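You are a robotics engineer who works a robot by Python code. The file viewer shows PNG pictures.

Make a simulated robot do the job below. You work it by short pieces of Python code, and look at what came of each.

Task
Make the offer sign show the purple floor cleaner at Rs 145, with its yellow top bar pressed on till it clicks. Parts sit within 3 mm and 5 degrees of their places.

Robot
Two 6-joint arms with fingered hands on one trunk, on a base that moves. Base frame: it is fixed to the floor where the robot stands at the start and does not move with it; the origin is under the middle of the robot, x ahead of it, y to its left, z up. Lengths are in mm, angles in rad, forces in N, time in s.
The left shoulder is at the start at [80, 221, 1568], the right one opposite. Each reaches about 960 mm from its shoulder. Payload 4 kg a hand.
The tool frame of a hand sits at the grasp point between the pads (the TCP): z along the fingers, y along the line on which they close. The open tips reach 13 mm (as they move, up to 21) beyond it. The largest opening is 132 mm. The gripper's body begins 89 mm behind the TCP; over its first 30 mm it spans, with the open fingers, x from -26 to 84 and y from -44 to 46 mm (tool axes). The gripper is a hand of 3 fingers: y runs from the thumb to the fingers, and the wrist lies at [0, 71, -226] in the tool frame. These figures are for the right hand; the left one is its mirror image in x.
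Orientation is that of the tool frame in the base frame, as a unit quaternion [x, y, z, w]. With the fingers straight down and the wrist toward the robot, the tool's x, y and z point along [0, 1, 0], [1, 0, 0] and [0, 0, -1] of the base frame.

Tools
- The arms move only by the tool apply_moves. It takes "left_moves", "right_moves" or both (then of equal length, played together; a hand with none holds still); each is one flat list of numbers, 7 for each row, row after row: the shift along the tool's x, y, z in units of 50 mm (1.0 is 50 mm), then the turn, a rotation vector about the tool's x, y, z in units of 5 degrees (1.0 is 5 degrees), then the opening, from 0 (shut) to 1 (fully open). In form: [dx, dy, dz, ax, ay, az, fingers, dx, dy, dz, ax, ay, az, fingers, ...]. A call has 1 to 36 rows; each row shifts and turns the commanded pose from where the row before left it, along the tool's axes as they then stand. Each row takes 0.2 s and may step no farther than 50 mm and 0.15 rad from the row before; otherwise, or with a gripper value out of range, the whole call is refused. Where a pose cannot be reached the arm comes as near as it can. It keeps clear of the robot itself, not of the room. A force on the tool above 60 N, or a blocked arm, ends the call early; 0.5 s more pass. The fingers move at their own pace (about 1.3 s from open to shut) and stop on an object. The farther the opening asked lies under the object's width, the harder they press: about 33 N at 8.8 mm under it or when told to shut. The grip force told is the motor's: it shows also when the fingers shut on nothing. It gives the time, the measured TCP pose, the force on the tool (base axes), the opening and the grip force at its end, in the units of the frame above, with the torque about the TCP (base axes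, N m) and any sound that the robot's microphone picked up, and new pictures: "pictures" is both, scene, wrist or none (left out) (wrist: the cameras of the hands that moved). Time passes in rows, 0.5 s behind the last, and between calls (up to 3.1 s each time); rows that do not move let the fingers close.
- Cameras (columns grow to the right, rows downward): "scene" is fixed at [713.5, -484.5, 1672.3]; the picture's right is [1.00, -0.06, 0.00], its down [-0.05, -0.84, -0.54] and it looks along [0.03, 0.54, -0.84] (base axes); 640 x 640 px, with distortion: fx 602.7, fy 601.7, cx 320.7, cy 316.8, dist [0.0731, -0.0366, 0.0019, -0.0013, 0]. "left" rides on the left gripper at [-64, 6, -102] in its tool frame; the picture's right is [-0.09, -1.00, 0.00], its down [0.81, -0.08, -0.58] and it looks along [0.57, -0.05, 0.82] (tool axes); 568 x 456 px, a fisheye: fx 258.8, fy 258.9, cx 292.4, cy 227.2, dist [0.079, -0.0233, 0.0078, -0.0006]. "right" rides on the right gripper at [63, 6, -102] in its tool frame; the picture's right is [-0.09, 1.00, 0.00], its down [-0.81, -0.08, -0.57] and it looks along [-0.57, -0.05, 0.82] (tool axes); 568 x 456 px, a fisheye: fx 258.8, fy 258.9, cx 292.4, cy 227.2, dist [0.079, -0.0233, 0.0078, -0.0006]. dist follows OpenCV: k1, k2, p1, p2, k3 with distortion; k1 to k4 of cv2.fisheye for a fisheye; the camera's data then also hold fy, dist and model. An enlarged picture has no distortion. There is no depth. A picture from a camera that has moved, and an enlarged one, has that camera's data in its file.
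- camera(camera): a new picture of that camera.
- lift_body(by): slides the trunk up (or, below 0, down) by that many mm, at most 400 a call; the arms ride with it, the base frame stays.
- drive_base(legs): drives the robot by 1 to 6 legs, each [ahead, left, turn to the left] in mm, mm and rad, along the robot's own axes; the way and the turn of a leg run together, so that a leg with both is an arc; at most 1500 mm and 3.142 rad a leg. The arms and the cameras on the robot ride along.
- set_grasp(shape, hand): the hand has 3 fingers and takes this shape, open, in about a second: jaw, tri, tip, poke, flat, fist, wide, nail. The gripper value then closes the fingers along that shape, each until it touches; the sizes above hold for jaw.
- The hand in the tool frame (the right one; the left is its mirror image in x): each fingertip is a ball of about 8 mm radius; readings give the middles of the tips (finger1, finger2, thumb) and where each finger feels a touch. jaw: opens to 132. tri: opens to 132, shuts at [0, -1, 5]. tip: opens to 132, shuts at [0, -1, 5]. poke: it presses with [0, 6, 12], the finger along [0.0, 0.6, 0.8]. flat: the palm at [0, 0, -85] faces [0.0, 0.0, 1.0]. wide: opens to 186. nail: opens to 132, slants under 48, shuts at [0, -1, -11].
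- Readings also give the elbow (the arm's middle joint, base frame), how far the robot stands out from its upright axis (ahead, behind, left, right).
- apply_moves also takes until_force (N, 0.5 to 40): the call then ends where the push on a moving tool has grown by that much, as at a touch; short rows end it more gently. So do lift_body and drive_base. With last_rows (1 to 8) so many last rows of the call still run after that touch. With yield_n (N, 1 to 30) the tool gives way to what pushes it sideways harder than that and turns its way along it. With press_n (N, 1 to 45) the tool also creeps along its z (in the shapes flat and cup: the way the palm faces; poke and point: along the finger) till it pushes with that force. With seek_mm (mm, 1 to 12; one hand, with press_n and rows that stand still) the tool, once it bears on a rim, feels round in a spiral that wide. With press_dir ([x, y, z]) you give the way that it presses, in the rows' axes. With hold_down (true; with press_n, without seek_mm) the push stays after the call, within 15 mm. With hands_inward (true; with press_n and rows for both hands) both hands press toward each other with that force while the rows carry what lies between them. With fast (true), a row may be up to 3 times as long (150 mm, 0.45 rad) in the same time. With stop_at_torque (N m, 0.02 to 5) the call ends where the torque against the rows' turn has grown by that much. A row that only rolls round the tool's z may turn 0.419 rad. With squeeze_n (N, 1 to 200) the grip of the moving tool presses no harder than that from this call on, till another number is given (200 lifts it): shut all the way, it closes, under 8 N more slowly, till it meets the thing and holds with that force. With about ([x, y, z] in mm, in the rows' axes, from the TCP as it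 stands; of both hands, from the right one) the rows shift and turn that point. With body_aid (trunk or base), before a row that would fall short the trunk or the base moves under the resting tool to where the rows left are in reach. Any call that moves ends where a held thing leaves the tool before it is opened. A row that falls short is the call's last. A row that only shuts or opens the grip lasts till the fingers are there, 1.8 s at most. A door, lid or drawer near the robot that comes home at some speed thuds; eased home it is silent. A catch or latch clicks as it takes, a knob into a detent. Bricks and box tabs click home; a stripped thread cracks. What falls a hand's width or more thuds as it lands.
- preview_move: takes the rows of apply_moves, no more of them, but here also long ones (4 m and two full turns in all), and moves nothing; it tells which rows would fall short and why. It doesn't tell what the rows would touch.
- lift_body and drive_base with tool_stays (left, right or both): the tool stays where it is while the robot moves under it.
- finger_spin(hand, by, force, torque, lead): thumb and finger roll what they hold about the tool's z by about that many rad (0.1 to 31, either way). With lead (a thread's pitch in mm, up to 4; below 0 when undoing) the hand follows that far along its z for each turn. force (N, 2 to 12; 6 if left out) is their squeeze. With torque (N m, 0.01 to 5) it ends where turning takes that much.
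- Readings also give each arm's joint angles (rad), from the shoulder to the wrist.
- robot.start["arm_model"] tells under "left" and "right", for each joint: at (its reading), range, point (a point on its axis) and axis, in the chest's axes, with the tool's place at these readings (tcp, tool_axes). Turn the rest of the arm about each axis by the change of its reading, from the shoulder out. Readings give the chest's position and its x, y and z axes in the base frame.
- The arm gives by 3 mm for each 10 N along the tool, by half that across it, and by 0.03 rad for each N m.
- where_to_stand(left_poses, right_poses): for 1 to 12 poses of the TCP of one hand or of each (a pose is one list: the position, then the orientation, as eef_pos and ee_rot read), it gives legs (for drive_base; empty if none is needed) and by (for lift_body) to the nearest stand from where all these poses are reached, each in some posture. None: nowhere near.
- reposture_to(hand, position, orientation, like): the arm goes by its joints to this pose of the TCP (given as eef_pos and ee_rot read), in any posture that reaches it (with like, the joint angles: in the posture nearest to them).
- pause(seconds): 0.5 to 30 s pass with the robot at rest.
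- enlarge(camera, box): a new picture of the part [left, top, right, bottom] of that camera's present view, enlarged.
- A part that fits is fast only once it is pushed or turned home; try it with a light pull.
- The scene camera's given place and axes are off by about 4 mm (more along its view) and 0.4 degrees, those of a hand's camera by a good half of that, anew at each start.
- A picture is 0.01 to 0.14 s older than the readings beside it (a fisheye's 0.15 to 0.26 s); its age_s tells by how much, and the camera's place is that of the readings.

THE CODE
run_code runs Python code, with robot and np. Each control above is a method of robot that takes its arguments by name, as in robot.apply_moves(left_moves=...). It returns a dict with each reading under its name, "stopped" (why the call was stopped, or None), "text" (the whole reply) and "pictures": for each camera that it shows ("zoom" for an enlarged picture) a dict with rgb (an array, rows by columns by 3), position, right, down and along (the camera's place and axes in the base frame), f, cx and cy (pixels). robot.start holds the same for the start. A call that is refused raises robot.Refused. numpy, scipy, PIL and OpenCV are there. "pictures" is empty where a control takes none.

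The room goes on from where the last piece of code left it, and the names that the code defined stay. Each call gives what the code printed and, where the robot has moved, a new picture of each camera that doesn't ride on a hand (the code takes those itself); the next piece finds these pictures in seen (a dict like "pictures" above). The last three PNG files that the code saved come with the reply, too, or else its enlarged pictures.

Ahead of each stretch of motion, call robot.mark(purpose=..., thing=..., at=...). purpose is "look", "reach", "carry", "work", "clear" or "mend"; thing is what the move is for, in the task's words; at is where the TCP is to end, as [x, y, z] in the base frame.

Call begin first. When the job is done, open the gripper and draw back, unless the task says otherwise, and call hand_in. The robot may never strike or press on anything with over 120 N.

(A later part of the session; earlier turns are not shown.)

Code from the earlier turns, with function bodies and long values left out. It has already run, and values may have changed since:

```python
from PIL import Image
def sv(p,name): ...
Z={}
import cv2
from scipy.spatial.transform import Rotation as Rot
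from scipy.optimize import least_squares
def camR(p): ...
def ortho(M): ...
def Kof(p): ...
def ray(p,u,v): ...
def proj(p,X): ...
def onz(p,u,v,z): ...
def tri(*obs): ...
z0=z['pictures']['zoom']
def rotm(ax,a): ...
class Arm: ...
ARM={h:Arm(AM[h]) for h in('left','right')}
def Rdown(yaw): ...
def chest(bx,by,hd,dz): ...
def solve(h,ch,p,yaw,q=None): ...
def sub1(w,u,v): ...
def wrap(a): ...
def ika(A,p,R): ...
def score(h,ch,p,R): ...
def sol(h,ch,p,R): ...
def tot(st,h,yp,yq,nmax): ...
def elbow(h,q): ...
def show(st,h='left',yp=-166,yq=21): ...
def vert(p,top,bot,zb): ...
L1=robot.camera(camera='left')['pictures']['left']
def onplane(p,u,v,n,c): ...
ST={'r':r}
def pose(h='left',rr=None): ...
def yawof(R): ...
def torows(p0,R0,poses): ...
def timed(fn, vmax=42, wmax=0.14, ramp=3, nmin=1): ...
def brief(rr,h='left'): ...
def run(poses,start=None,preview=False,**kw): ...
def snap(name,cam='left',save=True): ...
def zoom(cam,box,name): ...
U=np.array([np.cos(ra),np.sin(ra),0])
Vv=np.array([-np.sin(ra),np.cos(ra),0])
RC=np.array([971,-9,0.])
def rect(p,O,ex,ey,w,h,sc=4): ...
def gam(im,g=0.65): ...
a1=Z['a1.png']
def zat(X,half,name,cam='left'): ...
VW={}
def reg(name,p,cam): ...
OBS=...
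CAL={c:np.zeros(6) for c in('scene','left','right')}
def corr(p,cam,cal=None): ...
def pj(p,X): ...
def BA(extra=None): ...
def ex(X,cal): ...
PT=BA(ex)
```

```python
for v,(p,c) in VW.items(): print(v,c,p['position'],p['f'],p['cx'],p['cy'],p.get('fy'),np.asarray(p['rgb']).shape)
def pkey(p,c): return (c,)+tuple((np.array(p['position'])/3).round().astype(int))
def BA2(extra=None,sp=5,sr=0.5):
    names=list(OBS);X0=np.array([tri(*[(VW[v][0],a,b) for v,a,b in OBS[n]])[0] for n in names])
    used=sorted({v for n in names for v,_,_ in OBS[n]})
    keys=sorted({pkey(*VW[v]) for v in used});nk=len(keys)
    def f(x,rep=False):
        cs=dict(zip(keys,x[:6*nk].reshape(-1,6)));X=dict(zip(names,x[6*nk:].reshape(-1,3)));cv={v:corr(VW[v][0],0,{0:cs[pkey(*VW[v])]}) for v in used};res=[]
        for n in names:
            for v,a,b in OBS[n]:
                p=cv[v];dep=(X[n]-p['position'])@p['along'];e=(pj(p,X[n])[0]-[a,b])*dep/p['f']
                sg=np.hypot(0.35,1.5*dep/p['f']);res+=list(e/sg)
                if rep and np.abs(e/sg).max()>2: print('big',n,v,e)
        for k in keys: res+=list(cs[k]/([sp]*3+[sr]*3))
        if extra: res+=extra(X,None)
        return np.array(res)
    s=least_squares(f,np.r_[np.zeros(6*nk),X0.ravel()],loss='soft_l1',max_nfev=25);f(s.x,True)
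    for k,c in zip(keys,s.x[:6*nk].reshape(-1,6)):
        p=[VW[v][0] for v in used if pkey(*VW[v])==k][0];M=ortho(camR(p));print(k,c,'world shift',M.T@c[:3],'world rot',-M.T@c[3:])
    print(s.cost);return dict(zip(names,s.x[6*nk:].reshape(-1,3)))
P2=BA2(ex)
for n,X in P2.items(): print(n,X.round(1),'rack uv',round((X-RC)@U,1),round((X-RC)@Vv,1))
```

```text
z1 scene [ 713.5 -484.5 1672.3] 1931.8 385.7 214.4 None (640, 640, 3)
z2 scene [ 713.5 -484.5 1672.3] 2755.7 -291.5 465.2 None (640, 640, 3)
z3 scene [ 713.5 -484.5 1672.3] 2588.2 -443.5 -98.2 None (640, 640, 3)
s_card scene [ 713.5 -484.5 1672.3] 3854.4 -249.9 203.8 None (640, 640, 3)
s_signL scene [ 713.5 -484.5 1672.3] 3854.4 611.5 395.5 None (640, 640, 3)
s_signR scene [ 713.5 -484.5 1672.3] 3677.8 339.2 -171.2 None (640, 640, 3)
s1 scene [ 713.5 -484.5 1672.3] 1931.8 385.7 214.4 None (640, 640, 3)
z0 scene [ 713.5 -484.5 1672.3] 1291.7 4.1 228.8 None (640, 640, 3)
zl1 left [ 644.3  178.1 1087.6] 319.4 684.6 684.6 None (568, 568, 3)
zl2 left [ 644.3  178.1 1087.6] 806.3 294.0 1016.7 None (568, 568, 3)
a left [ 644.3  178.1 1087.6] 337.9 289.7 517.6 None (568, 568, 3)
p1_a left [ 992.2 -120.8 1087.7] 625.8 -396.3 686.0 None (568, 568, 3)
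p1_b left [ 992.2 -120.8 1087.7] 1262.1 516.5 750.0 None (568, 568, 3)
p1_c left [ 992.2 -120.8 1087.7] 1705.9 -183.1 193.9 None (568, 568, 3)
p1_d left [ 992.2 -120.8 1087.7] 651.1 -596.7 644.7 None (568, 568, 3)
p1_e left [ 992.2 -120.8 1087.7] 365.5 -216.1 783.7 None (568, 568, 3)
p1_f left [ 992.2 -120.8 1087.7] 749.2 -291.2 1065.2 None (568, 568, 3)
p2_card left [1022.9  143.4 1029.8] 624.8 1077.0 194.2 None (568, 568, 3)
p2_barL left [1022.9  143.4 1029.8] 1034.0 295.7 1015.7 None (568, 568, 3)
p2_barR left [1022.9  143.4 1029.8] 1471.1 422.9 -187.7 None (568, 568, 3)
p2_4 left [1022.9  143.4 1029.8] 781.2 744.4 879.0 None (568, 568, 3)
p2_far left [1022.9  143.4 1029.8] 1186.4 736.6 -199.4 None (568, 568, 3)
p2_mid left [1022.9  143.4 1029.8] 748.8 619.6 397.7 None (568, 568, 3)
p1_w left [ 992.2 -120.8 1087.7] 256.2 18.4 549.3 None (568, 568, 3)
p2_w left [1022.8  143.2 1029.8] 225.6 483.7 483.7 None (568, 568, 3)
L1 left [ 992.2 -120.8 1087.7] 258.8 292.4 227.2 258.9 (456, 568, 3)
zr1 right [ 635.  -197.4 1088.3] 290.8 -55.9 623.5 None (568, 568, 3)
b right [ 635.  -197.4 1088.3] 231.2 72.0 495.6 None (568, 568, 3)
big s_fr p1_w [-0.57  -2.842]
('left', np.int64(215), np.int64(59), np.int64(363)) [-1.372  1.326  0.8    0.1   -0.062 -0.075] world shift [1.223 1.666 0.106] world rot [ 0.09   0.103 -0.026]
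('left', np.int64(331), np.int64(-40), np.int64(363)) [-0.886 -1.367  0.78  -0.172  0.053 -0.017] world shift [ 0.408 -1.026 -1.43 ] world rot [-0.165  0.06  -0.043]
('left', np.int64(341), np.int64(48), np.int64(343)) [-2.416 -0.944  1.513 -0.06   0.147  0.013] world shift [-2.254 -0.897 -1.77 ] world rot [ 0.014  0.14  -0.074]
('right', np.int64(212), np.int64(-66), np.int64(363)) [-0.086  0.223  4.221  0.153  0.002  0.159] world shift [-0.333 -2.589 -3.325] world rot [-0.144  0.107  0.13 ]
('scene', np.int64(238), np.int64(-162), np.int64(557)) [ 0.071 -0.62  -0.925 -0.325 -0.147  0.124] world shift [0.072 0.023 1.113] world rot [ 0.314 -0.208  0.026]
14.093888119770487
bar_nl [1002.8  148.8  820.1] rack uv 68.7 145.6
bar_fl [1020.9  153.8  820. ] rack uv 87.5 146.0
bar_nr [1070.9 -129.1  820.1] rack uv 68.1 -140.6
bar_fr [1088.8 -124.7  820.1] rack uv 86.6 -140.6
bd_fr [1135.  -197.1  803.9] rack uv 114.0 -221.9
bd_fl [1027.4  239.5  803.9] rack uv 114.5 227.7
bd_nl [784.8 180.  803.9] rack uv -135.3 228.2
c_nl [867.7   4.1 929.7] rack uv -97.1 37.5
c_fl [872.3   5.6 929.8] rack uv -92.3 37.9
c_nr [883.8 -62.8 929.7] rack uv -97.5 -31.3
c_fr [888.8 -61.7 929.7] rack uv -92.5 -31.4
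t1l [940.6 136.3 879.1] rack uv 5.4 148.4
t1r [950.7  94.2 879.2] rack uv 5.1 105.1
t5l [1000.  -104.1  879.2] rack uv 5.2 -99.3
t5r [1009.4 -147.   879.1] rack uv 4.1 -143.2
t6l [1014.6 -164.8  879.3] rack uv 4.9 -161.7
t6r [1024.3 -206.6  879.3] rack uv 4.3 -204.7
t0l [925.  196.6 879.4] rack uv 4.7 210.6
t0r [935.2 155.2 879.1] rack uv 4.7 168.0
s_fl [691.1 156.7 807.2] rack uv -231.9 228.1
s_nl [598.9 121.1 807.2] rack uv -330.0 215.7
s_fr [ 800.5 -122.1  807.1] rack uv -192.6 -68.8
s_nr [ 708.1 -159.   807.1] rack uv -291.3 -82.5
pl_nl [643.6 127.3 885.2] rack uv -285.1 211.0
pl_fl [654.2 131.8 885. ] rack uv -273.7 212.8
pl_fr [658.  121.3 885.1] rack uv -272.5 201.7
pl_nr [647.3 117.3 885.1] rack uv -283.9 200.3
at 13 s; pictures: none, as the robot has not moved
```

```python
def BA(extra=None,sp=0.7,sr=0.07):
    names=list(OBS);X0=np.array([tri(*[(corr(*VW[v]),a,b) for v,a,b in OBS[n]])[0] for n in names])
    used=sorted({v for n in names for v,_,_ in OBS[n]})
    keys=sorted({pkey(*VW[v]) for v in used if VW[v][1]=='left'});nk=len(keys)
    def f(x,rep=False):
        cal=dict(scene=x[:6],left=x[6:12],right=x[12:18]);cs=dict(zip(keys,x[18:18+6*nk].reshape(-1,6)));X=dict(zip(names,x[18+6*nk:].reshape(-1,3)))
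        cv={v:corr(VW[v][0],0,{0:cal[VW[v][1]]+cs.get(pkey(*VW[v]),0)}) for v in used};res=[]
        for n in names:
            for v,a,b in OBS[n]:
                p=cv[v];dep=(X[n]-p['position'])@p['along'];e=(pj(p,X[n])[0]-[a,b])*dep/p['f']
                sg=np.hypot(0.35,1.5*dep/p['f']);res+=list(e/sg)
                if rep and np.abs(e/sg).max()>2: print('big',n,v,e)
        res+=list(x[:6]/[4,4,6,.4,.4,.4])+list(x[6:12]/[2,2,2,.22,.22,.22])+list(x[12:18]/[2,2,2,.22,.22,.22])
        for k in keys: res+=list(cs[k]/([sp]*3+[sr]*3))
        if extra: res+=extra(X,cal)
        return np.array(res)
    s=least_squares(f,np.r_[np.zeros(18+6*nk),X0.ravel()],method='lm');f(s.x,True)
    CAL.update(scene=s.x[:6],left=s.x[6:12],right=s.x[12:18]);print(CAL,s.cost);print(s.x[18:18+6*nk].reshape(-1,6));return dict(zip(names,s.x[18+6*nk:].reshape(-1,3)))
OBS['s_fr']=OBS['s_fr'][:2]
PT=BA(ex)
for n,X in PT.items(): print(n,X.round(1),'rack uv',round((X-RC)@U,1),round((X-RC)@Vv,1))
d=(PT['s_fl']+PT['s_nl']-PT['s_fr']-PT['s_nr']);sa=np.arctan2(-d[0],d[1]);print('sign yaw',np.degrees(sa))
SU=np.array([np.cos(sa),np.sin(sa),0]);SV=np.array([-np.sin(sa),np.cos(sa),0]);SC=np.mean([PT[k] for k in('s_fl','s_nl','s_fr','s_nr')],0);print(SC)
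def sloc(X): return np.array([(X-SC)@SU,(X-SC)@SV,X[2]-SC[2]])
for k in PT:
    if k[:2] in('s_','pl'): print(k,sloc(PT[k]))
sL=corr(*VW['s_signL']);sR=corr(*VW['s_signR'])
for nm,p,uv in[('Lpost lip foot',sL,(244,282)),('Lpost back foot',sL,(267,260)),('Rs lip foot R',sL,(403,605)),('Rs back foot',sL,(422,584)),('d1 lip foot',sR,(215,180)),('d1 back foot',sR,(237,157)),('d2 lip foot',sR,(292,339)),('d2 back foot',sR,(315,314)),('Rpost nr foot',sR,(376,517)),('Rpost fr foot',sR,(421,499))]:
    print(nm,sloc(onz(p,*uv,SC[2])))
for hh in(45,50,55):
  print(hh)
  for nm,p,uv in[('Lpost lip top',sL,(231,174)),('back top L',sL,(260,146)),('Rs lip top L',sL,(325,364)),('Rs lip top R',sL,(398,511)),('Rs core L',sL,(348,364)),('Rs core R',sL,(408,487)),('d1 lip R',sR,(211,92)),('d1 lip L',sR,(192,54)),('d2 lip R',sR,(291,254)),('d2 lip L',sR,(273,215)),('Rpost lip L',sR,(355,386))]:
    print('  ',nm,sloc(onz(p,*uv,SC[2]+hh)))
```

```text
{'scene': array([ 1.585, -1.168, -0.725, -0.352, -0.155,  0.269]), 'left': array([-1.817,  0.672, -0.293, -0.052,  0.01 ,  0.111]), 'right': array([ 0.987,  1.321,  1.969,  0.151,  0.006, -0.044])} 15.616231295366486
[[-0.309  0.442 -0.063  0.013 -0.     0.026]
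 [ 0.204 -0.26  -0.039 -0.018 -0.011 -0.004]
 [-0.118 -0.099  0.066 -0.001  0.012 -0.011]]
bar_nl [1003.6  148.8  823. ] rack uv 69.5 145.3
bar_fl [1021.6  153.7  822.9] rack uv 88.2 145.8
bar_nr [1072.1 -128.2  822.9] rack uv 69.5 -140.0
bar_fr [1090.  -123.8  823. ] rack uv 87.9 -140.1
bd_fr [1136.3 -196.   806.8] rack uv 115.5 -221.2
bd_fl [1028.   239.2  806.8] rack uv 115.0 227.3
bd_nl [786.  179.2 806.7] rack uv -134.3 227.1
c_nl [869.    4.  932.1] rack uv -95.9 37.1
c_fl [873.6   5.5 932.1] rack uv -91.0 37.5
c_nr [885.3 -62.7 932.1] rack uv -96.1 -31.6
c_fr [890.2 -61.6 932.1] rack uv -91.1 -31.7
t1l [941.4 136.1 881.7] rack uv 6.2 148.0
t1r [951.6  94.1 881.7] rack uv 5.9 104.8
t5l [1001.3 -103.7  881.7] rack uv 6.6 -99.2
t5r [1010.8 -146.4  881.7] rack uv 5.6 -142.9
t6l [1016.1 -164.1  881.9] rack uv 6.5 -161.4
t6r [1025.8 -205.8  881.8] rack uv 5.9 -204.3
t0l [925.8 196.2 881.9] rack uv 5.4 210.0
t0r [936.1 154.9 881.7] rack uv 5.5 167.5
s_fl [692.7 155.7 810. ] rack uv -230.6 226.7
s_nl [601.  120.  809.9] rack uv -328.2 214.1
s_fr [ 802.4 -122.4  810. ] rack uv -191.0 -69.6
s_nr [ 710.2 -159.2  809.9] rack uv -289.3 -83.1
pl_nl [645.2 126.4 887.4] rack uv -283.7 209.7
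pl_fl [655.8 130.9 887.2] rack uv -272.3 211.5
pl_fr [659.6 120.5 887.3] rack uv -271.1 200.5
pl_nr [649.  116.4 887.3] rack uv -282.4 199.1
sign yaw 21.436962766839926
[701.561  -1.491 809.972]
s_fl [ 49.228 149.492   0.037]
s_nl [-49.228 149.836  -0.032]
s_fr [  49.613 -149.417    0.02 ]
s_nr [ -49.613 -149.912   -0.026]
pl_nl [ -5.704 139.682  77.398]
pl_fl [  5.81  139.974  77.241]
pl_fr [  5.57  128.887  77.346]
pl_nr [ -5.818 128.988  77.314]
Lpost lip foot [ -5.33 125.17  -0.  ]
Lpost back foot [  3.05  129.368  -0.   ]
Rs lip foot R [-5.039 14.427  0.   ]
Rs back foot [ 1.848 18.158  0.   ]
d1 lip foot [ -4.843 -35.863   0.   ]
d1 back foot [  3.157 -32.007   0.   ]
d2 lip foot [ -5.009 -85.922   0.   ]
d2 back foot [  3.252 -81.944   0.   ]
Rpost nr foot [  -5.685 -138.797    0.   ]
Rpost fr foot [   6.567 -139.097    0.   ]
45
   Lpost lip top [ -4.088 128.374  45.   ]
   back top L [  6.205 133.734  45.   ]
   Rs lip top L [-4.112 63.023 45.   ]
   Rs lip top R [-4.068 15.215 45.   ]
   Rs core L [ 1.209 60.623 45.   ]
   Rs core R [ 0.894 20.621 45.   ]
   d1 lip R [ -4.127 -34.333  45.   ]
   d1 lip L [ -4.169 -22.239  45.   ]
   d2 lip R [ -4.179 -84.12   45.   ]
   d2 lip L [ -3.882 -72.504  45.   ]
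   Rpost lip L [  -4.48  -122.673   45.   ]
50
   Lpost lip top [ -5.063 124.816  50.   ]
   back top L [  5.167 130.143  50.   ]
   Rs lip top L [-5.087 59.864 50.   ]
   Rs lip top R [-5.043 12.348 50.   ]
   Rs core L [ 0.202 57.479 50.   ]
   Rs core R [-0.112 17.721 50.   ]
   d1 lip R [ -5.102 -36.897  50.   ]
   d1 lip L [ -5.144 -24.876  50.   ]
   d2 lip R [ -5.154 -86.38   50.   ]
   d2 lip L [ -4.859 -74.834  50.   ]
   Rpost lip L [  -5.453 -124.698   50.   ]
55
   Lpost lip top [ -6.038 121.259  55.   ]
   back top L [  4.129 126.553  55.   ]
   Rs lip top L [-6.062 56.706 55.   ]
   Rs lip top R [-6.018  9.482 55.   ]
   Rs core L [-0.806 54.335 55.   ]
   Rs core R [-1.117 14.822 55.   ]
   d1 lip R [ -6.077 -39.461  55.   ]
   d1 lip L [ -6.118 -27.514  55.   ]
   d2 lip R [ -6.128 -88.64   55.   ]
   d2 lip L [ -5.835 -77.165  55.   ]
   Rpost lip L [  -6.425 -126.722   55.   ]
at 13 s; pictures: none, as the robot has not moved
```

```python
from math import comb
def bez(Ps):
    Ps=[np.array(p,float) for p in Ps];n=len(Ps)-1
    return lambda s:sum(comb(n,i)*s**i*(1-s)**(n-i)*Ps[i] for i in range(n+1))
def sm(s,a=0,b=1):
    t=min(1,max(0,(s-a)/(b-a)));return t*t*(3-2*t)
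def lin(s,a=0,b=1): return min(1,max(0,(s-a)/(b-a)))
def slerp(Ra,Rb,s): return Ra@Rot.from_rotvec(Rot.from_matrix(Ra.T@Rb).as_rotvec()*s).as_matrix()
up=np.array([0,0,1.])
cardC=np.mean([PT[k] for k in('c_nl','c_fl','c_nr','c_fr')],0);print(cardC)
p0,R0=pose();p1=cardC+[0,0,26];R1=Rdown(-166.3)
B=bez([p0,p0+(p1-p0)*0.3+30*up,p1+(p0-p1)*0.2+25*up,p1])
G=0.2
path=timed(lambda s:(B(s),slerp(R0,R1,s),0.25+(G-0.25)*s),vmax=35)
print(np.array([p for p,_,_ in path]).round())
robot.mark(purpose='reach',thing='purple floor cleaner card',at=[float(x) for x in cardC+[0,0,-8]])
run(path);print('target',p1)
snap('l3');zoom('left',[200,80,380,300],'p3_a.png')
```

```text
[879.517 -28.712 932.081]
[[1034.   78.  933.]
 [1017.   67.  943.]
 [ 991.   48.  955.]
 [ 963.   29.  963.]
 [ 935.   10.  967.]
 [ 907.  -10.  966.]
 [ 888.  -23.  962.]
 [ 880.  -29.  958.]]
t 14.7 p [880.8 -29.1 958.3] yaw -166.51 z-axis [ 0.007 -0.001 -1.   ] F [-0.1, 0.5, -0.4] T [0.01, -0.02, 0.02] gap 28.8 gf 0.1 q [-0.239, -0.003, 0.0, 1.662, -0.641, -1.346, -1.984] chest [370.2, 115.0, 1568.1] stopped None
    left joints allow a turn about the tool's z of: [0.873, -1.047]
    stops so far: 1
target [879.517 -28.712 958.081]
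at 15 s; pictures: scene, l3.png, p3_a.png
```

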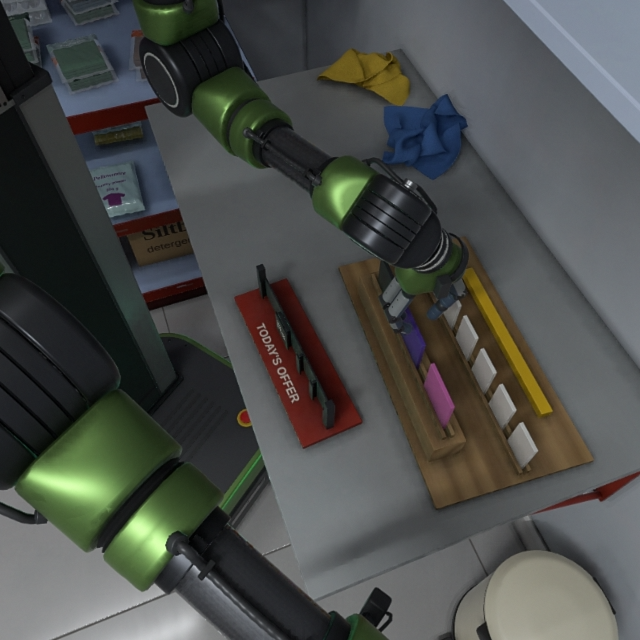

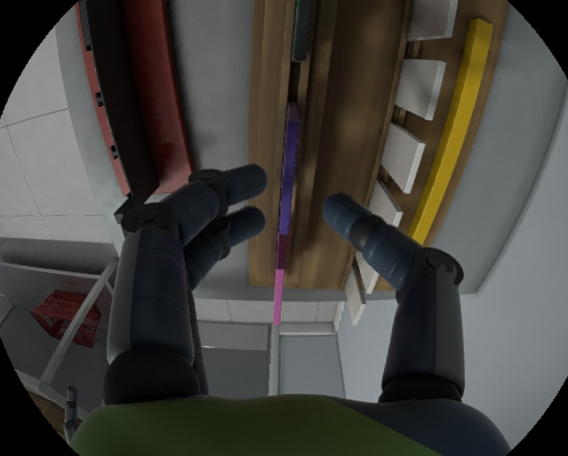

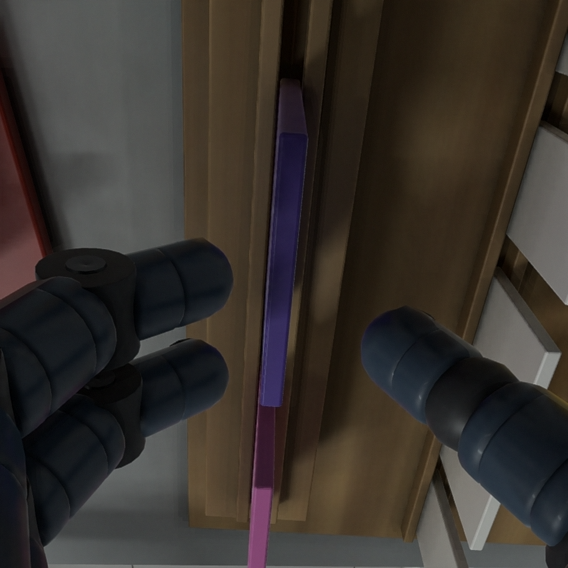

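```python
pa=Z['p3_a.png'];reg('p3_a',pa,'left')
def toolcam(p,cal=True):
    q=corr(p,'left') if cal else dict(p);pt,Rt=p['tool'];q['position']=Rt.T@(np.array(q['position'])-pt)
    for k in('right','down','along'): q[k]=Rt.T@np.array(q[k])
    return q
def overlay(p,polys,name,scale=1,g=0.7):
    im=cv2.resize(gam(np.asarray(p['rgb']).astype(float),g),None,fx=scale,fy=scale,interpolation=cv2.INTER_CUBIC)
    for P,col in polys:
        uv=(pj(p,np.array(P))+0.5)*scale-0.5
        if len(uv)==1: cv2.circle(im,tuple((uv[0]*16).astype(int)),40,col,1,cv2.LINE_AA,4)
        else: cv2.polylines(im,[(uv*16).astype(np.int32)],False,col,1,cv2.LINE_AA,4)
    Image.fromarray(im).save(name)
def ballring(p,C,r):
    d=np.array(C)-p['position'];D=np.linalg.norm(d);d/=D;a=np.cross(d,[0,1,0.]);a/=np.linalg.norm(a);b=np.cross(d,a);t=np.linspace(0,2*np.pi,60)[:,None]
    return np.array(C)-d*r*r/D+r*np.sqrt(1-r*r/D/D)*(np.cos(t)*a+np.sin(t)*b)
tc=toolcam(pa);print(ST['r']['left_fingertips'],tc['position'])
pt,Rt=pose()
cp=[Rt.T@(PT[k]-pt) for k in('c_nl','c_fl','c_fr','c_nr','c_nl')];print(np.array(cp))
overlay(tc,[(ballring(tc,C,8),(0,255,0)) for C in ST['r']['left_fingertips']]+[(cp,(255,255,0))],'o.png',2)
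zoom('left',[70,100,200,240],'p3_sign.png');zoom('left',[390,0,510,130],'p3_t.png')
```

```text
[[-12.2, 22.4, 5.0], [12.3, 22.2, 4.3], [0.3, -23.6, 3.7]] [ -61.537    8.349 -101.909]
[[-34.993   3.924  26.139]
 [-35.383  -0.911  26.095]
 [ 33.744  -1.346  26.307]
 [ 33.692   3.68   26.294]
 [-34.993   3.924  26.139]]
at 15 s; pictures: o.png, p3_sign.png, p3_t.png
```

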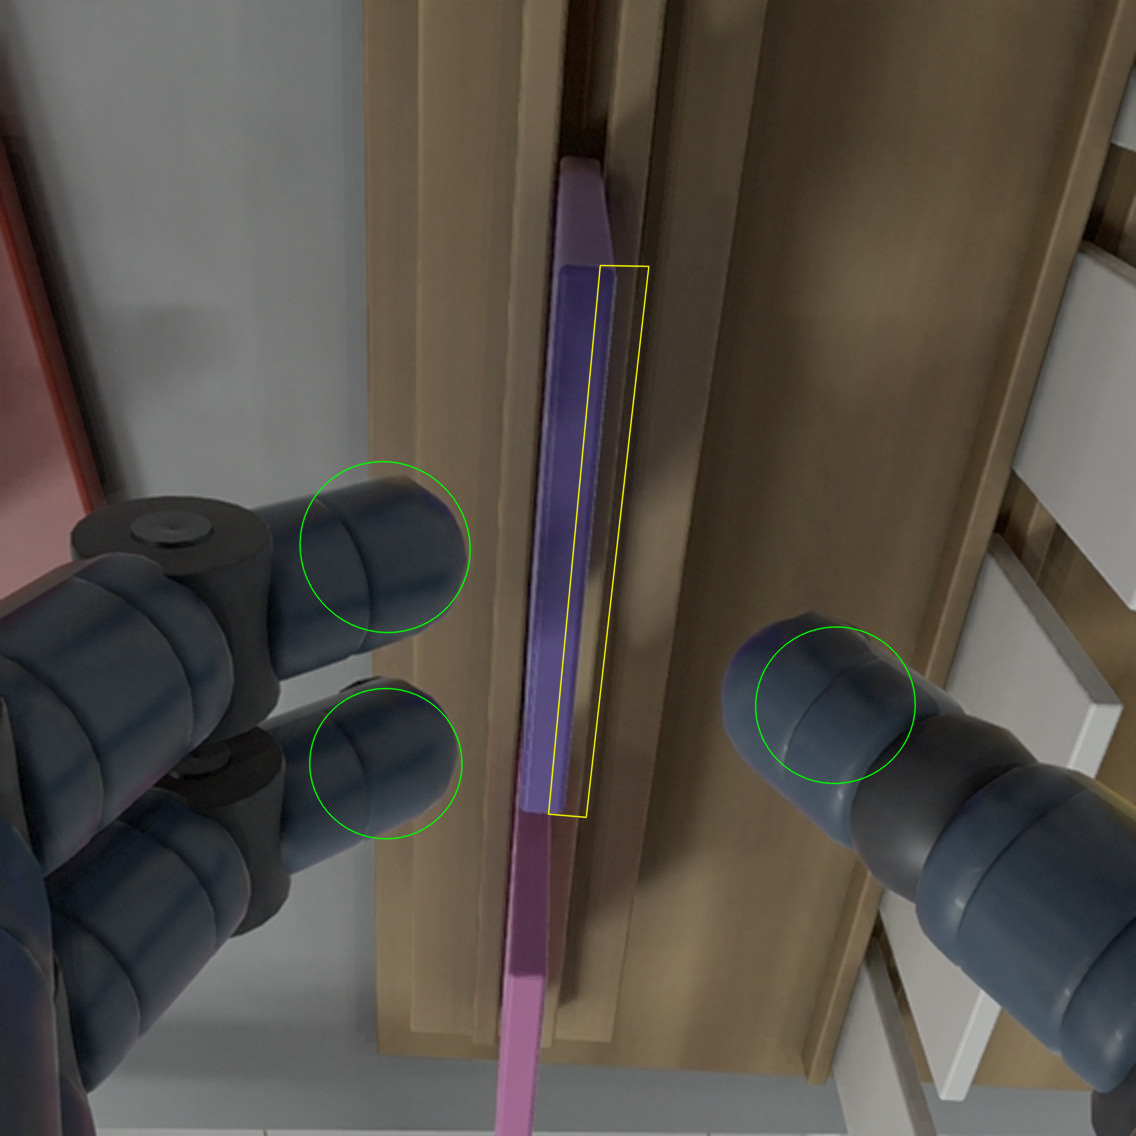

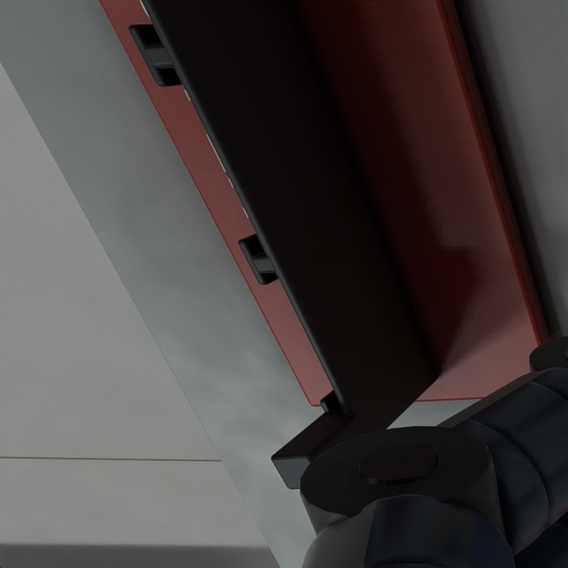

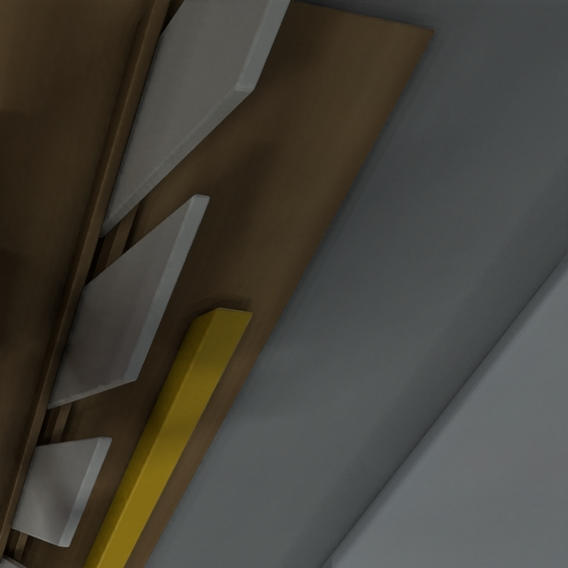

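```python
reg('p3_sign',Z['p3_sign.png'],'left');reg('p3_t',Z['p3_t.png'],'left')
def add(n,v,a,b): OBS.setdefault(n,[]).append((v,a,b))
add('c_nl','p3_a',280,133);add('c_fl','p3_a',307,134);add('c_nr','p3_a',260,405);add('c_fr','p3_a',281,406)
add('bd_fr','p3_a',414,541);add('bd_fl','p3_t',433,30);add('bar_nl','p3_t',219,308);add('bar_fl','p3_t',252,312)
add('t1l','p3_t',201,196);add('t1r','p3_t',129,381);add('t0r','p3_t',244,90);add('t5l','p3_a',551,353) if False else None
add('s_nr','p3_sign',309,405)
PT=BA(ex)
def report():
    global sa,SU,SV,SC
    for n,X in PT.items(): print(n,X.round(1),'rack uv',round((X-RC)@U,1),round((X-RC)@Vv,1))
    d=(PT['s_fl']+PT['s_nl']-PT['s_fr']-PT['s_nr']);sa=np.arctan2(-d[0],d[1]);print('sign yaw',np.degrees(sa))
    SU=np.array([np.cos(sa),np.sin(sa),0]);SV=np.array([-np.sin(sa),np.cos(sa),0]);SC=np.mean([PT[k] for k in('s_fl','s_nl','s_fr','s_nr')],0);print(SC)
report()
tc=toolcam(pa);print(tc['position'])
print(np.array([Rt.T@(PT[k]-pt) for k in('c_nl','c_fl','c_fr','c_nr')]))
```

```text
big bar_nl z2 [ 0.805 -1.591]
big bar_fl z2 [-0.375 -1.55 ]
big bar_fl p3_t [-0.645  2.201]
big bar_nr p1_b [ 0.073 -1.388]
big bar_nr z3 [ 0.199 -2.774]
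big bar_fr z3 [-0.057 -1.936]
big bd_fr p2_barR [-14.891   0.069]
big bd_fr z0 [-5.362 23.21 ]
big bd_fr p3_a [72.892  0.948]
big bd_fl zl1 [3.162 2.96 ]
big bd_fl p2_w [ 3.916 -4.292]
big bd_fl p3_t [-1.58   2.318]
big bd_nl z1 [-0.916  3.172]
big bd_nl p2_w [ 1.966 -0.919]
big c_nl p1_d [-0.223  1.059]
big c_nl p2_card [0.499 1.118]
big c_nl p3_a [-1.33  -0.238]
big c_fl s_card [-0.652 -1.043]
big c_fl p1_d [-0.29  1.18]
big c_fl p2_card [0.966 1.237]
big c_fl p3_a [-1.802 -0.292]
big c_nr p2_card [2.265 1.516]
big c_nr p3_a [-2.899 -1.151]
big c_fr p2_card [2.081 1.581]
big c_fr p3_a [-3.49  -1.007]
big t1l p3_t [0.122 1.337]
big t1r p3_t [-1.486  0.094]
big t6l z3 [-1.281  0.603]
big t0r zl1 [-1.48  -1.039]
big s_nr s_signR [3.671 1.056]
big s_nr zr1 [2.191 1.051]
big s_nr p3_sign [-6.063 -2.608]
{'scene': array([-0.093,  2.116, -1.332, -0.601, -0.164, -0.027]), 'left': array([-2.931, -1.648, -2.98 ,  0.847, -0.655, -0.067]), 'right': array([ 1.768,  1.038,  2.637,  0.181, -0.035,  0.003])} 3482.350131970067
[[-0.347  1.112 -1.756  0.02   0.072  0.036]
 [ 1.934 -0.932 -2.369  0.664 -0.936  0.495]
 [ 0.254 -0.97   1.523 -0.255  0.224 -0.161]
 [-2.2    0.588  2.237 -0.343  0.574 -0.376]]
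bar_nl [1002.4  148.3  826.4] rack uv 68.3 145.2
bar_fl [1020.1  153.2  826.4] rack uv 86.6 145.6
bar_nr [1069.  -128.2  826. ] rack uv 66.5 -139.2
bar_fr [1086.8 -124.   826. ] rack uv 84.8 -139.4
bd_fr [1123.8 -218.2  799.8] rack uv 98.1 -239.8
bd_fl [1029.6  243.4  801.8] rack uv 117.5 230.9
bd_nl [785.  181.4 801.5] rack uv -134.8 229.5
c_nl [867.3   5.  932.3] rack uv -97.3 38.5
c_fl [872.1   6.6 932.4] rack uv -92.3 38.9
c_nr [883.8 -62.6 932.5] rack uv -97.5 -31.1
c_fr [888.8 -61.4 932.6] rack uv -92.4 -31.2
t1l [940.3 136.6 882.3] rack uv 5.2 148.8
t1r [950.4  94.9 882.5] rack uv 4.9 105.8
t5l [ 998.  -104.9  882.4] rack uv 3.1 -99.5
t5r [1007.2 -147.9  882.4] rack uv 1.8 -143.5
t6l [1012.4 -165.8  882.6] rack uv 2.5 -162.2
t6r [1021.8 -207.8  882.7] rack uv 1.6 -205.1
t0l [925.1 195.9 882.1] rack uv 4.7 209.9
t0r [934.8 155.2 881.7] rack uv 4.3 168.1
s_fl [691.1 156.3 812.7] rack uv -231.9 227.7
s_nl [599.7 120.4 812.6] rack uv -329.4 214.8
s_fr [ 800.  -123.1  812.6] rack uv -193.4 -69.7
s_nr [ 711.5 -160.5  812.2] rack uv -288.3 -84.7
pl_nl [644.5 126.  890.6] rack uv -284.5 209.5
pl_fl [655.  130.5 890.4] rack uv -273.2 211.3
pl_fr [658.8 120.2 890.5] rack uv -272.0 200.4
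pl_nr [648.2 116.1 890.5] rack uv -283.3 199.0
sign yaw 21.500004278447
[700.587  -1.73  812.524]
[ -64.859    9.78  -102.779]
[[-36.319   5.366  25.903]
 [-36.761   0.341  25.796]
 [ 33.264  -0.084  25.817]
 [ 33.263   5.07   25.833]]
at 15 s; pictures: none, as the robot has not moved
```

```python
def drop(n,v): OBS[n]=[o for o in OBS[n] if o[0]!=v]
drop('bd_fr','p3_a');drop('s_nr','p3_sign')
PT=BA(ex);report()
tc=toolcam(pa);print(tc['position'])
print(np.array([Rt.T@(PT[k]-pt) for k in('c_nl','c_fl','c_fr','c_nr')]))
print(pj(corr(*VW['p3_sign']),PT['s_nr']))
```

```text
{'scene': array([ 0.413, -0.65 , -1.458, -0.339, -0.158,  0.263]), 'left': array([-1.405,  0.447, -0.688, -0.104, -0.097,  0.062]), 'right': array([ 0.298,  1.596,  2.562,  0.188,  0.046, -0.018])} 30.428683637321836
[[ 0.018  0.592  0.182  0.026 -0.016  0.026]
 [ 1.506  0.365 -1.378 -0.032 -0.066 -0.022]
 [-0.283 -0.711  0.355 -0.026  0.015  0.016]
 [-1.413 -0.191  0.756  0.022  0.057 -0.014]]
bar_nl [1002.9  148.9  822. ] rack uv 68.9 145.6
bar_fl [1020.8  153.7  821.9] rack uv 87.4 146.0
bar_nr [1071.5 -128.7  821.9] rack uv 68.8 -140.4
bar_fr [1089.5 -124.4  822. ] rack uv 87.3 -140.4
bd_fr [1135.8 -196.6  805.8] rack uv 114.9 -221.7
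bd_fl [1027.2  239.4  805.8] rack uv 114.2 227.6
bd_nl [785.  179.1 805.7] rack uv -135.3 227.3
c_nl [867.9   3.8 931.1] rack uv -97.0 37.2
c_fl [872.6   5.4 931.3] rack uv -92.0 37.6
c_nr [884.2 -63.1 931.2] rack uv -97.2 -31.7
c_fr [889.3 -61.9 931.2] rack uv -92.1 -31.7
t1l [940.5 136.1 880.7] rack uv 5.2 148.2
t1r [950.7  93.8 880.8] rack uv 5.0 104.7
t5l [1000.5 -104.1  880.8] rack uv 5.8 -99.4
t5r [1010.  -146.8  880.8] rack uv 4.8 -143.2
t6l [1015.3 -164.6  880.9] rack uv 5.6 -161.7
t6r [1025.1 -206.4  880.9] rack uv 5.1 -204.6
t0l [924.9 196.1 881.1] rack uv 4.5 210.2
t0r [935.4 154.4 880.7] rack uv 4.6 167.2
s_fl [691.5 155.2 809.7] rack uv -231.8 226.5
s_nl [599.7 119.4 809.6] rack uv -329.6 213.8
s_fr [ 801.2 -123.2  809.7] rack uv -192.2 -70.0
s_nr [ 709.  -159.9  809.7] rack uv -290.6 -83.5
pl_nl [644.  125.9 887. ] rack uv -285.0 209.5
pl_fl [654.7 130.4 886.9] rack uv -273.6 211.3
pl_fr [658.5 120.  887. ] rack uv -272.4 200.3
pl_nr [647.8 115.9 887. ] rack uv -283.7 198.9
sign yaw 21.443594683387087
[700.348  -2.117 809.678]
[ -61.984    7.977 -102.104]
[[-35.092   5.094  27.071]
 [-35.488   0.081  26.97 ]
 [ 33.809  -0.387  27.187]
 [ 33.81    4.767  27.19 ]]
[[312.553 408.411]]
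at 15 s; pictures: none, as the robot has not moved
```

```python
cardC=np.mean([PT[k] for k in('c_nl','c_fl','c_nr','c_fr')],0)
p0,R0=pose();p1=cardC+[0,0,-7];R1=Rdown(-166.2)
path=[(p0+(p1-p0)*np.array([a,a,b]),slerp(R0,R1,a),0.2) for a,b in[(0.7,0.25),(1,0.65),(1,0.92),(1,1)]]+[(p1,R1,0.0)]
run(path,squeeze_n=20);print('target',p1,ST['r']['left_fingertips'])
snap('l4',save=False);zoom('left',[220,90,370,290],'p4_a.png')
```

```text
t 17.6 p [877.3 -28.3 923.3] yaw -166.03 z-axis [-0.003  0.002 -1.   ] F [0.1, 0.5, -0.7] T [0.02, 0.06, 0.0] gap 4.6 gf 19.6 q [-0.239, 0.003, 0.0, 1.557, -0.649, -1.279, -1.92] chest [370.4, 115.0, 1568.1] stopped None
    left_touch: [[-12.1, 2.6, 3.4], [12.0, 2.6, 4.1], [0.0, -1.5, 3.3]]
    left joints allow a turn about the tool's z of: [0.873, -1.222]
    stops so far: 1
target [878.5   -28.953 924.178] [[-11.8, 9.1, 4.5], [11.9, 9.5, 5.3], [0.1, -7.7, 3.4]]
at 18 s; pictures: scene, p4_a.png
```

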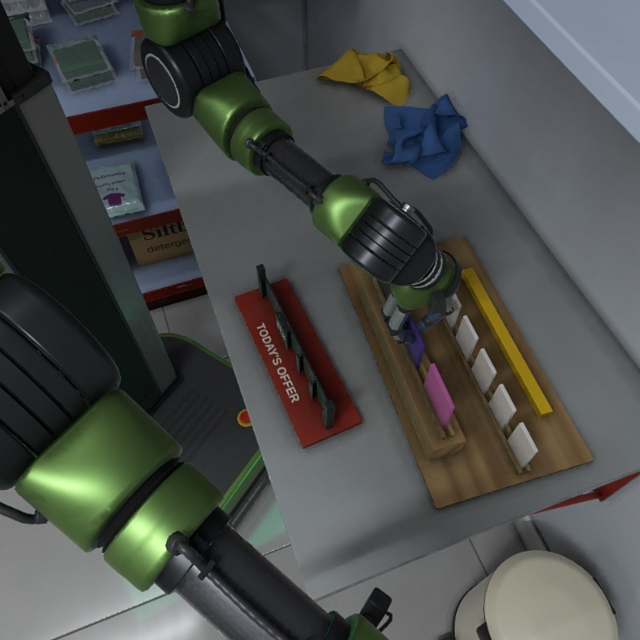

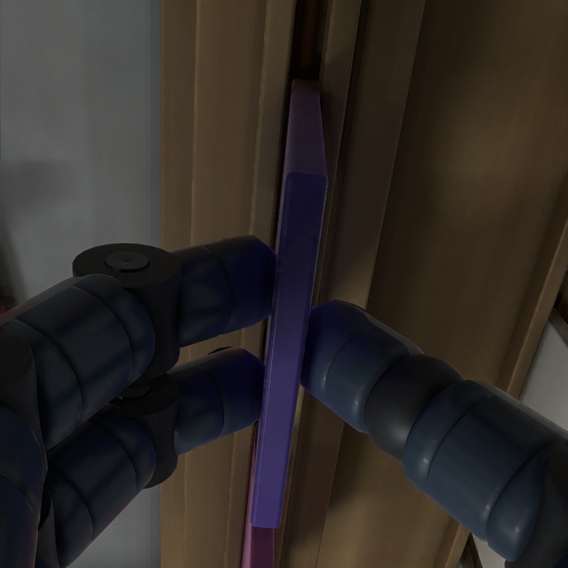

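```python
def chnow():
    return np.array(ST['r']['chest position']),ortho(np.array(ST['r']['chest axes']).T)
def qs_of(path):
    ch=chnow();out=[]
    for p,Rm,g in path:
        qs,sl=sol('left',ch,p,Rm);out.append(np.r_[qs[0],sl])
    return np.array(out)
def turnpath(B,ya,yb,g,lim=1.88,a=0.0,b=1.0,Ra=None,Rb=None):
    # position B(s), yaw ya->yb, with the least smooth lean that keeps the wrist bend under lim
    ch=chnow();sh=ch[0]+ch[1]@ARM['left'].P[1];ss=np.linspace(0,1,41)
    def Rl(s,t):
        d=B(s)-sh;ax=np.array([d[1],-d[0],0]);ax/=np.linalg.norm(ax)
        return rotm(ax,np.radians(t))@Rdown(ya+(yb-ya)*lin(s,a,b))
    need=[]
    for s in ss:
        t=0
        while t<50 and sol('left',ch,B(s),Rl(s,t))[0][0][4]<-lim: t+=1
        need.append(t)
    need=np.array(need,float);best=None
    for c in np.linspace(0.2,0.8,25):
        sh_=lambda s,c=c:np.sin(np.pi/2*np.where(s<c,s/c,(1-s)/(1-c)))**1.3
        w=sh_(ss[1:-1]);T=(need[1:-1]/w).max()
        if best is None or T<best[0]: best=(T,sh_)
    T,shp=best;print('lean',round(T,1),need[::4])
    Ea=np.eye(3) if Ra is None else Rdown(ya).T@Ra;Eb=np.eye(3) if Rb is None else Rdown(yb).T@Rb
    return lambda s:(B(s),Rl(s,T*float(shp(np.clip(s,0,1))))@slerp(Ea,Eb,s),g(s) if callable(g) else g)
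p0,R0=pose();pl=p0+22*up
slot=SC+92*SV;ph=np.array([slot[0],slot[1],966.])
B=bez([pl,pl+(ph-pl)*[0.35,0.35,0]+40*up,pl+(ph-pl)*[0.8,0.8,1]+10*up,ph])
fn=turnpath(B,yawof(R0),np.degrees(sa),0,Ra=R0)
path=[(p0+6*up,R0,0),(p0+14*up,R0,0),(pl,R0,0)]+timed(fn,wmax=0.145,ramp=2)
Q=qs_of(path);print(len(path))
for (p,Rm,g),q in zip(path,Q): print(p.round(),(p+Rm@[0,0,68]).round(),q.round(2))
run(path,preview=True)
```

```text
lean 75.3 [ 0.  0.  0. 14. 24. 28. 29. 28. 24. 18.  6.]
36
[877. -28. 929.] [877. -28. 861.] [ -0.24   0.01   1.57  -0.64  -1.3   -1.94 160.25]
[877. -28. 937.] [877. -28. 869.] [ -0.24   0.01   1.6   -0.64  -1.32  -1.96 166.03]
[877. -28. 945.] [877. -28. 877.] [ -0.24   0.01   1.62  -0.63  -1.34  -1.97 171.76]
[873. -26. 948.] [873. -27. 880.] [ -0.25  -0.     1.64  -0.66  -1.37  -1.9  176.51]
[864. -21. 952.] [868. -25. 884.] [ -0.27  -0.04   1.69  -0.7   -1.43  -1.74 187.84]
[855. -16. 956.] [863. -23. 888.] [ -0.29  -0.09   1.74  -0.73  -1.47  -1.59 199.62]
[846. -12. 959.] [858. -22. 893.] [ -0.32  -0.13   1.78  -0.74  -1.51  -1.43 211.28]
[838.  -7. 962.] [853. -22. 897.] [ -0.34  -0.18   1.83  -0.75  -1.53  -1.27 222.6 ]
[829.  -3. 964.] [848. -21. 901.] [ -0.36  -0.23   1.87  -0.74  -1.55  -1.11 233.4 ]
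[821.   2. 966.] [843. -20. 906.] [ -0.37  -0.28   1.91  -0.72  -1.56  -0.95 243.56]
[813.   6. 968.] [838. -19. 911.] [ -0.39  -0.33   1.94  -0.69  -1.55  -0.78 252.92]
[804.  11. 970.] [833. -18. 915.] [ -0.4   -0.38   1.97  -0.66  -1.52  -0.62 261.31]
[796.  15. 971.] [827. -17. 920.] [ -0.42  -0.43   2.    -0.61  -1.48  -0.47 268.54]
[787.  20. 972.] [821. -15. 925.] [ -0.42  -0.49   2.02  -0.57  -1.42  -0.32 274.41]
[779.  24. 973.] [815. -14. 930.] [ -0.43  -0.54   2.04  -0.52  -1.34  -0.18 278.73]
[770.  29. 974.] [808. -12. 934.] [ -0.43  -0.59   2.04  -0.46  -1.25  -0.06 281.34]
[762.  33. 974.] [801. -10. 939.] [ -0.41  -0.64   2.05  -0.41  -1.14   0.04 282.11]
[753.  38. 975.] [794.  -7. 943.] [ -0.39  -0.68   2.04  -0.33  -1.01   0.11 281.02]
[745.  42. 975.] [786.  -4. 947.] [ -0.34  -0.72   2.03  -0.23  -0.89   0.12 278.14]
[736.  47. 975.] [778.  -1. 950.] [ -0.27  -0.76   2.02  -0.08  -0.76   0.06 273.63]
[728.  51. 974.] [769.   2. 952.] [ -0.15  -0.79   2.     0.16  -0.68  -0.14 267.77]
[720.  55. 974.] [761.   5. 954.] [  0.04  -0.8    1.97   0.48  -0.7   -0.45 260.9 ]
[712.  60. 973.] [753.   8. 955.] [  0.28  -0.81   1.94   0.73  -0.84  -0.75 253.44]
[704.  64. 972.] [744.  12. 955.] [  0.56  -0.8    1.92   0.84  -1.08  -0.94 245.82]
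[697.  68. 971.] [736.  15. 954.] [  0.81  -0.79   1.89   0.84  -1.33  -1.03 238.7 ]
[691.  71. 971.] [729.  19. 948.] [  0.83  -0.79   1.92   0.8   -1.44  -0.9  246.74]
[687.  73. 970.] [723.  23. 940.] [  0.71  -0.79   1.98   0.77  -1.45  -0.66 263.09]
[684.  74. 969.] [717.  28. 932.] [  0.56  -0.79   2.04   0.73  -1.46  -0.39 279.71]
[681.  76. 969.] [711.  33. 925.] [  0.42  -0.77   2.09   0.7   -1.48  -0.13 294.2 ]
[679.  77. 969.] [705.  40. 918.] [  0.3   -0.74   2.13   0.66  -1.53   0.12 305.3 ]
[677.  78. 968.] [698.  47. 912.] [  0.2   -0.7    2.15   0.64  -1.61   0.35 312.21]
[675.  79. 968.] [692.  54. 907.] [  0.12  -0.65   2.16   0.62  -1.69   0.57 314.45]
[673.  80. 967.] [685.  62. 903.] [  0.06  -0.58   2.15   0.62  -1.78   0.76 311.94]
[671.  81. 967.] [678.  71. 900.] [  0.01  -0.52   2.13   0.62  -1.86   0.95 304.99]
[668.  83. 966.] [670.  79. 898.] [ -0.03  -0.46   2.09   0.64  -1.93   1.12 294.55]
[667.  84. 966.] [667.  84. 898.] [ -0.05  -0.43   2.07   0.65  -1.95   1.21 289.31]
left hand would fall short: row 24, 25, 26 (row 24: the arm would meet the robot's body; short by 9.0 mm and 0.14 rad; another posture of the arm reaches the last pose; with body_aid the robot looks for a place from which the rows are in reach)
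left fingertips at the last pose, as now bent (base frame): [[680.0, 75.0, 961.0], [671.0, 98.0, 961.0], [660.0, 80.0, 963.0]]
at 18 s; pictures: scene
```

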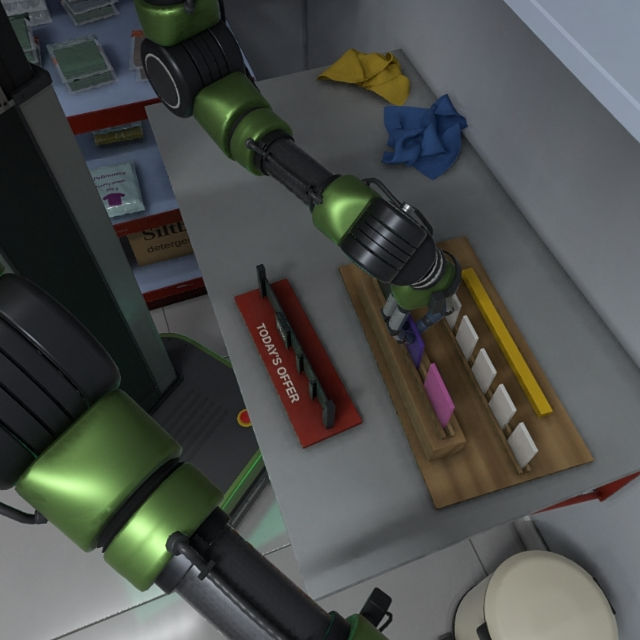

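```python
def turnpath(B,ya,yb,g,lim=1.93,a=0.0,b=1.0,Ra=None,Rb=None):
    ch=chnow();sh=ch[0]+ch[1]@ARM['left'].P[1];ss=np.linspace(0,1,41)
    def Rl(s,t):
        d=B(s)-sh;ax=np.array([d[1],-d[0],0]);ax/=np.linalg.norm(ax)
        return rotm(ax,np.radians(t))@Rdown(ya+(yb-ya)*lin(s,a,b))
    q5=lambda s,t:sol('left',ch,B(s),Rl(s,t))[0][0][4]
    lim=max(lim,-q5(0,0)+0.005,-q5(1,0)+0.005);need=[]
    for s in ss:
        t=0
        while t<50 and q5(s,t)<-lim: t+=0.5
        need.append(t)
    need=np.array(need,float);best=None
    for c in np.linspace(0.2,0.8,25):
        def sh_(s,c=c):
            x=np.where(s<c,s/c,(1-s)/(1-c));long=np.where(s<c,c>0.5,c<=0.5)
            return np.sin(np.pi/2*x)**np.where(long,1.6,1.0)
        w=sh_(ss[1:-1]);T=(need[1:-1]/w).max()
        if best is None or T<best[0]: best=(T,sh_)
    T,shp=best;print('lean',round(T,1),'lim',round(lim,3))
    Ea=np.eye(3) if Ra is None else Rdown(ya).T@Ra;Eb=np.eye(3) if Rb is None else Rdown(yb).T@Rb
    return lambda s:(B(s),Rl(s,T*float(shp(np.clip(s,0,1))))@slerp(Ea,Eb,s),g(s) if callable(g) else g)
ph[2]=964
B=bez([pl,pl+(ph-pl)*[0.3,0.3,0]+30*up,pl+(ph-pl)*[0.7,0.7,1]+5*up,ph])
fn=turnpath(B,yawof(R0),np.degrees(sa),0,Ra=R0)
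path=[(p0+6*up,R0,0),(p0+14*up,R0,0),(pl,R0,0)]+timed(fn,wmax=0.145,ramp=2)
Q=qs_of(path);print(len(path))
for (p,Rm,g),q in zip(path,Q): print(p.round(),(p+Rm@[0,0,68]).round(),q.round(2))
run(path,preview=True)
```

```text
lean 30.1 lim 1.947
29
[877. -28. 929.] [877. -28. 861.] [ -0.24   0.01   1.57  -0.64  -1.3   -1.94 160.25]
[877. -28. 937.] [877. -28. 869.] [ -0.24   0.01   1.6   -0.64  -1.32  -1.96 166.03]
[877. -28. 945.] [877. -28. 877.] [ -0.24   0.01   1.62  -0.63  -1.34  -1.97 171.76]
[873. -26. 947.] [873. -26. 879.] [ -0.25   0.01   1.63  -0.65  -1.39  -1.91 173.46]
[865. -22. 951.] [866. -23. 883.] [ -0.26  -0.     1.65  -0.68  -1.48  -1.78 177.95]
[856. -17. 954.] [859. -19. 886.] [ -0.28  -0.02   1.67  -0.7   -1.56  -1.64 183.43]
[848. -13. 956.] [852. -16. 889.] [ -0.29  -0.03   1.7   -0.71  -1.64  -1.51 189.79]
[839.  -8. 959.] [845. -14. 891.] [ -0.31  -0.06   1.73  -0.7   -1.71  -1.38 196.98]
[831.  -4. 961.] [838. -11. 894.] [ -0.31  -0.08   1.76  -0.68  -1.77  -1.25 204.96]
[822.   1. 962.] [832.  -8. 896.] [ -0.32  -0.11   1.79  -0.65  -1.83  -1.11 213.64]
[813.   6. 964.] [825.  -6. 898.] [ -0.32  -0.14   1.83  -0.61  -1.87  -0.97 222.94]
[804.  11. 965.] [818.  -3. 900.] [ -0.32  -0.17   1.87  -0.55  -1.91  -0.83 232.71]
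[795.  15. 966.] [811.  -1. 902.] [ -0.32  -0.2    1.91  -0.48  -1.93  -0.69 242.77]
[786.  20. 967.] [804.   2. 904.] [ -0.31  -0.24   1.94  -0.41  -1.94  -0.55 252.89]
[777.  25. 968.] [796.   5. 905.] [ -0.3   -0.28   1.98  -0.32  -1.94  -0.41 262.82]
[768.  30. 968.] [788.   8. 907.] [ -0.28  -0.32   2.01  -0.23  -1.93  -0.29 272.29]
[759.  35. 968.] [780.  12. 908.] [ -0.26  -0.35   2.04  -0.14  -1.91  -0.17 281.01]
[749.  40. 968.] [771.  16. 908.] [ -0.23  -0.39   2.07  -0.05  -1.88  -0.06 288.73]
[740.  45. 968.] [762.  19. 909.] [ -0.19  -0.43   2.09   0.04  -1.85   0.04 295.28]
[731.  49. 968.] [753.  24. 909.] [ -0.16  -0.47   2.11   0.13  -1.82   0.13 300.54]
[722.  54. 968.] [743.  28. 909.] [ -0.11  -0.5    2.12   0.22  -1.79   0.21 304.49]
[713.  59. 967.] [733.  33. 908.] [ -0.07  -0.52   2.13   0.31  -1.78   0.29 306.5 ]
[704.  64. 967.] [723.  40. 906.] [ -0.04  -0.53   2.13   0.38  -1.81   0.39 306.64]
[696.  68. 966.] [712.  47. 904.] [ -0.02  -0.52   2.13   0.45  -1.84   0.51 305.36]
[689.  72. 966.] [702.  54. 901.] [ -0.01  -0.5    2.12   0.51  -1.88   0.65 302.89]
[682.  75. 965.] [691.  62. 899.] [ -0.01  -0.49   2.11   0.56  -1.91   0.8  299.42]
[676.  79. 965.] [681.  71. 897.] [ -0.02  -0.47   2.09   0.6   -1.93   0.96 295.12]
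[670.  82. 964.] [672.  79. 896.] [ -0.04  -0.44   2.08   0.63  -1.94   1.12 290.2 ]
[667.  84. 964.] [667.  84. 896.] [ -0.05  -0.43   2.07   0.65  -1.94   1.2  287.59]
every row is in reach
left fingertips at the last pose, as now bent (base frame): [[680.0, 75.0, 959.0], [671.0, 98.0, 959.0], [660.0, 80.0, 961.0]]
at 18 s; pictures: scene
```

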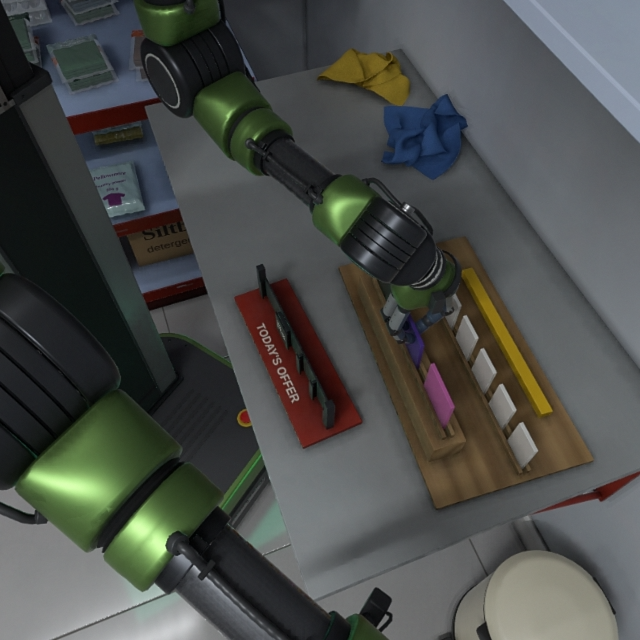

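```python
p4a=Z['p4_a.png'];tc=toolcam(p4a)
ex_,ey_,ez_=np.eye(3)
nt=onplane(tc,306,174,ez_,-7.6);print('near top',nt,'far top',onplane(tc,265,527,ez_,-7.6),'near bottom',onplane(tc,305,80,ex_,nt[0]))
robot.mark(purpose='carry',thing='purple floor cleaner card',at=[float(slot[0]),float(slot[1]),878.])
run(path);print('target',ph)
snap('l5');zoom('left',[220,50,370,290],'p5_a.png');zoom('left',[260,80,340,160],'p5_b.png')
```

```text
near top [-34.081   0.208  -7.6  ] far top [35.766  0.025 -7.6  ] near bottom [-34.081  -2.272  64.088]
t 23.9 p [667.5  83.  965.1] yaw 21.35 z-axis [-0.002  0.001 -1.   ] F [0.1, -0.4, -0.3] T [0.01, -0.01, 0.02] gap 4.9 gf 19.9 q [-0.049, -0.442, 0.0, 2.063, 0.642, -1.932, 1.194] chest [370.3, 115.6, 1568.0] stopped None
    left_touch: [[-12.2, 5.0, 3.5], [12.5, 3.8, 4.4], [0.1, -2.4, 2.9]]
    left joints allow a turn about the tool's z of: [0.0, -1.571]
    stops so far: 1
target [666.714  83.514 964.   ]
at 24 s; pictures: scene, l5.png, p5_a.png, p5_b.png
```

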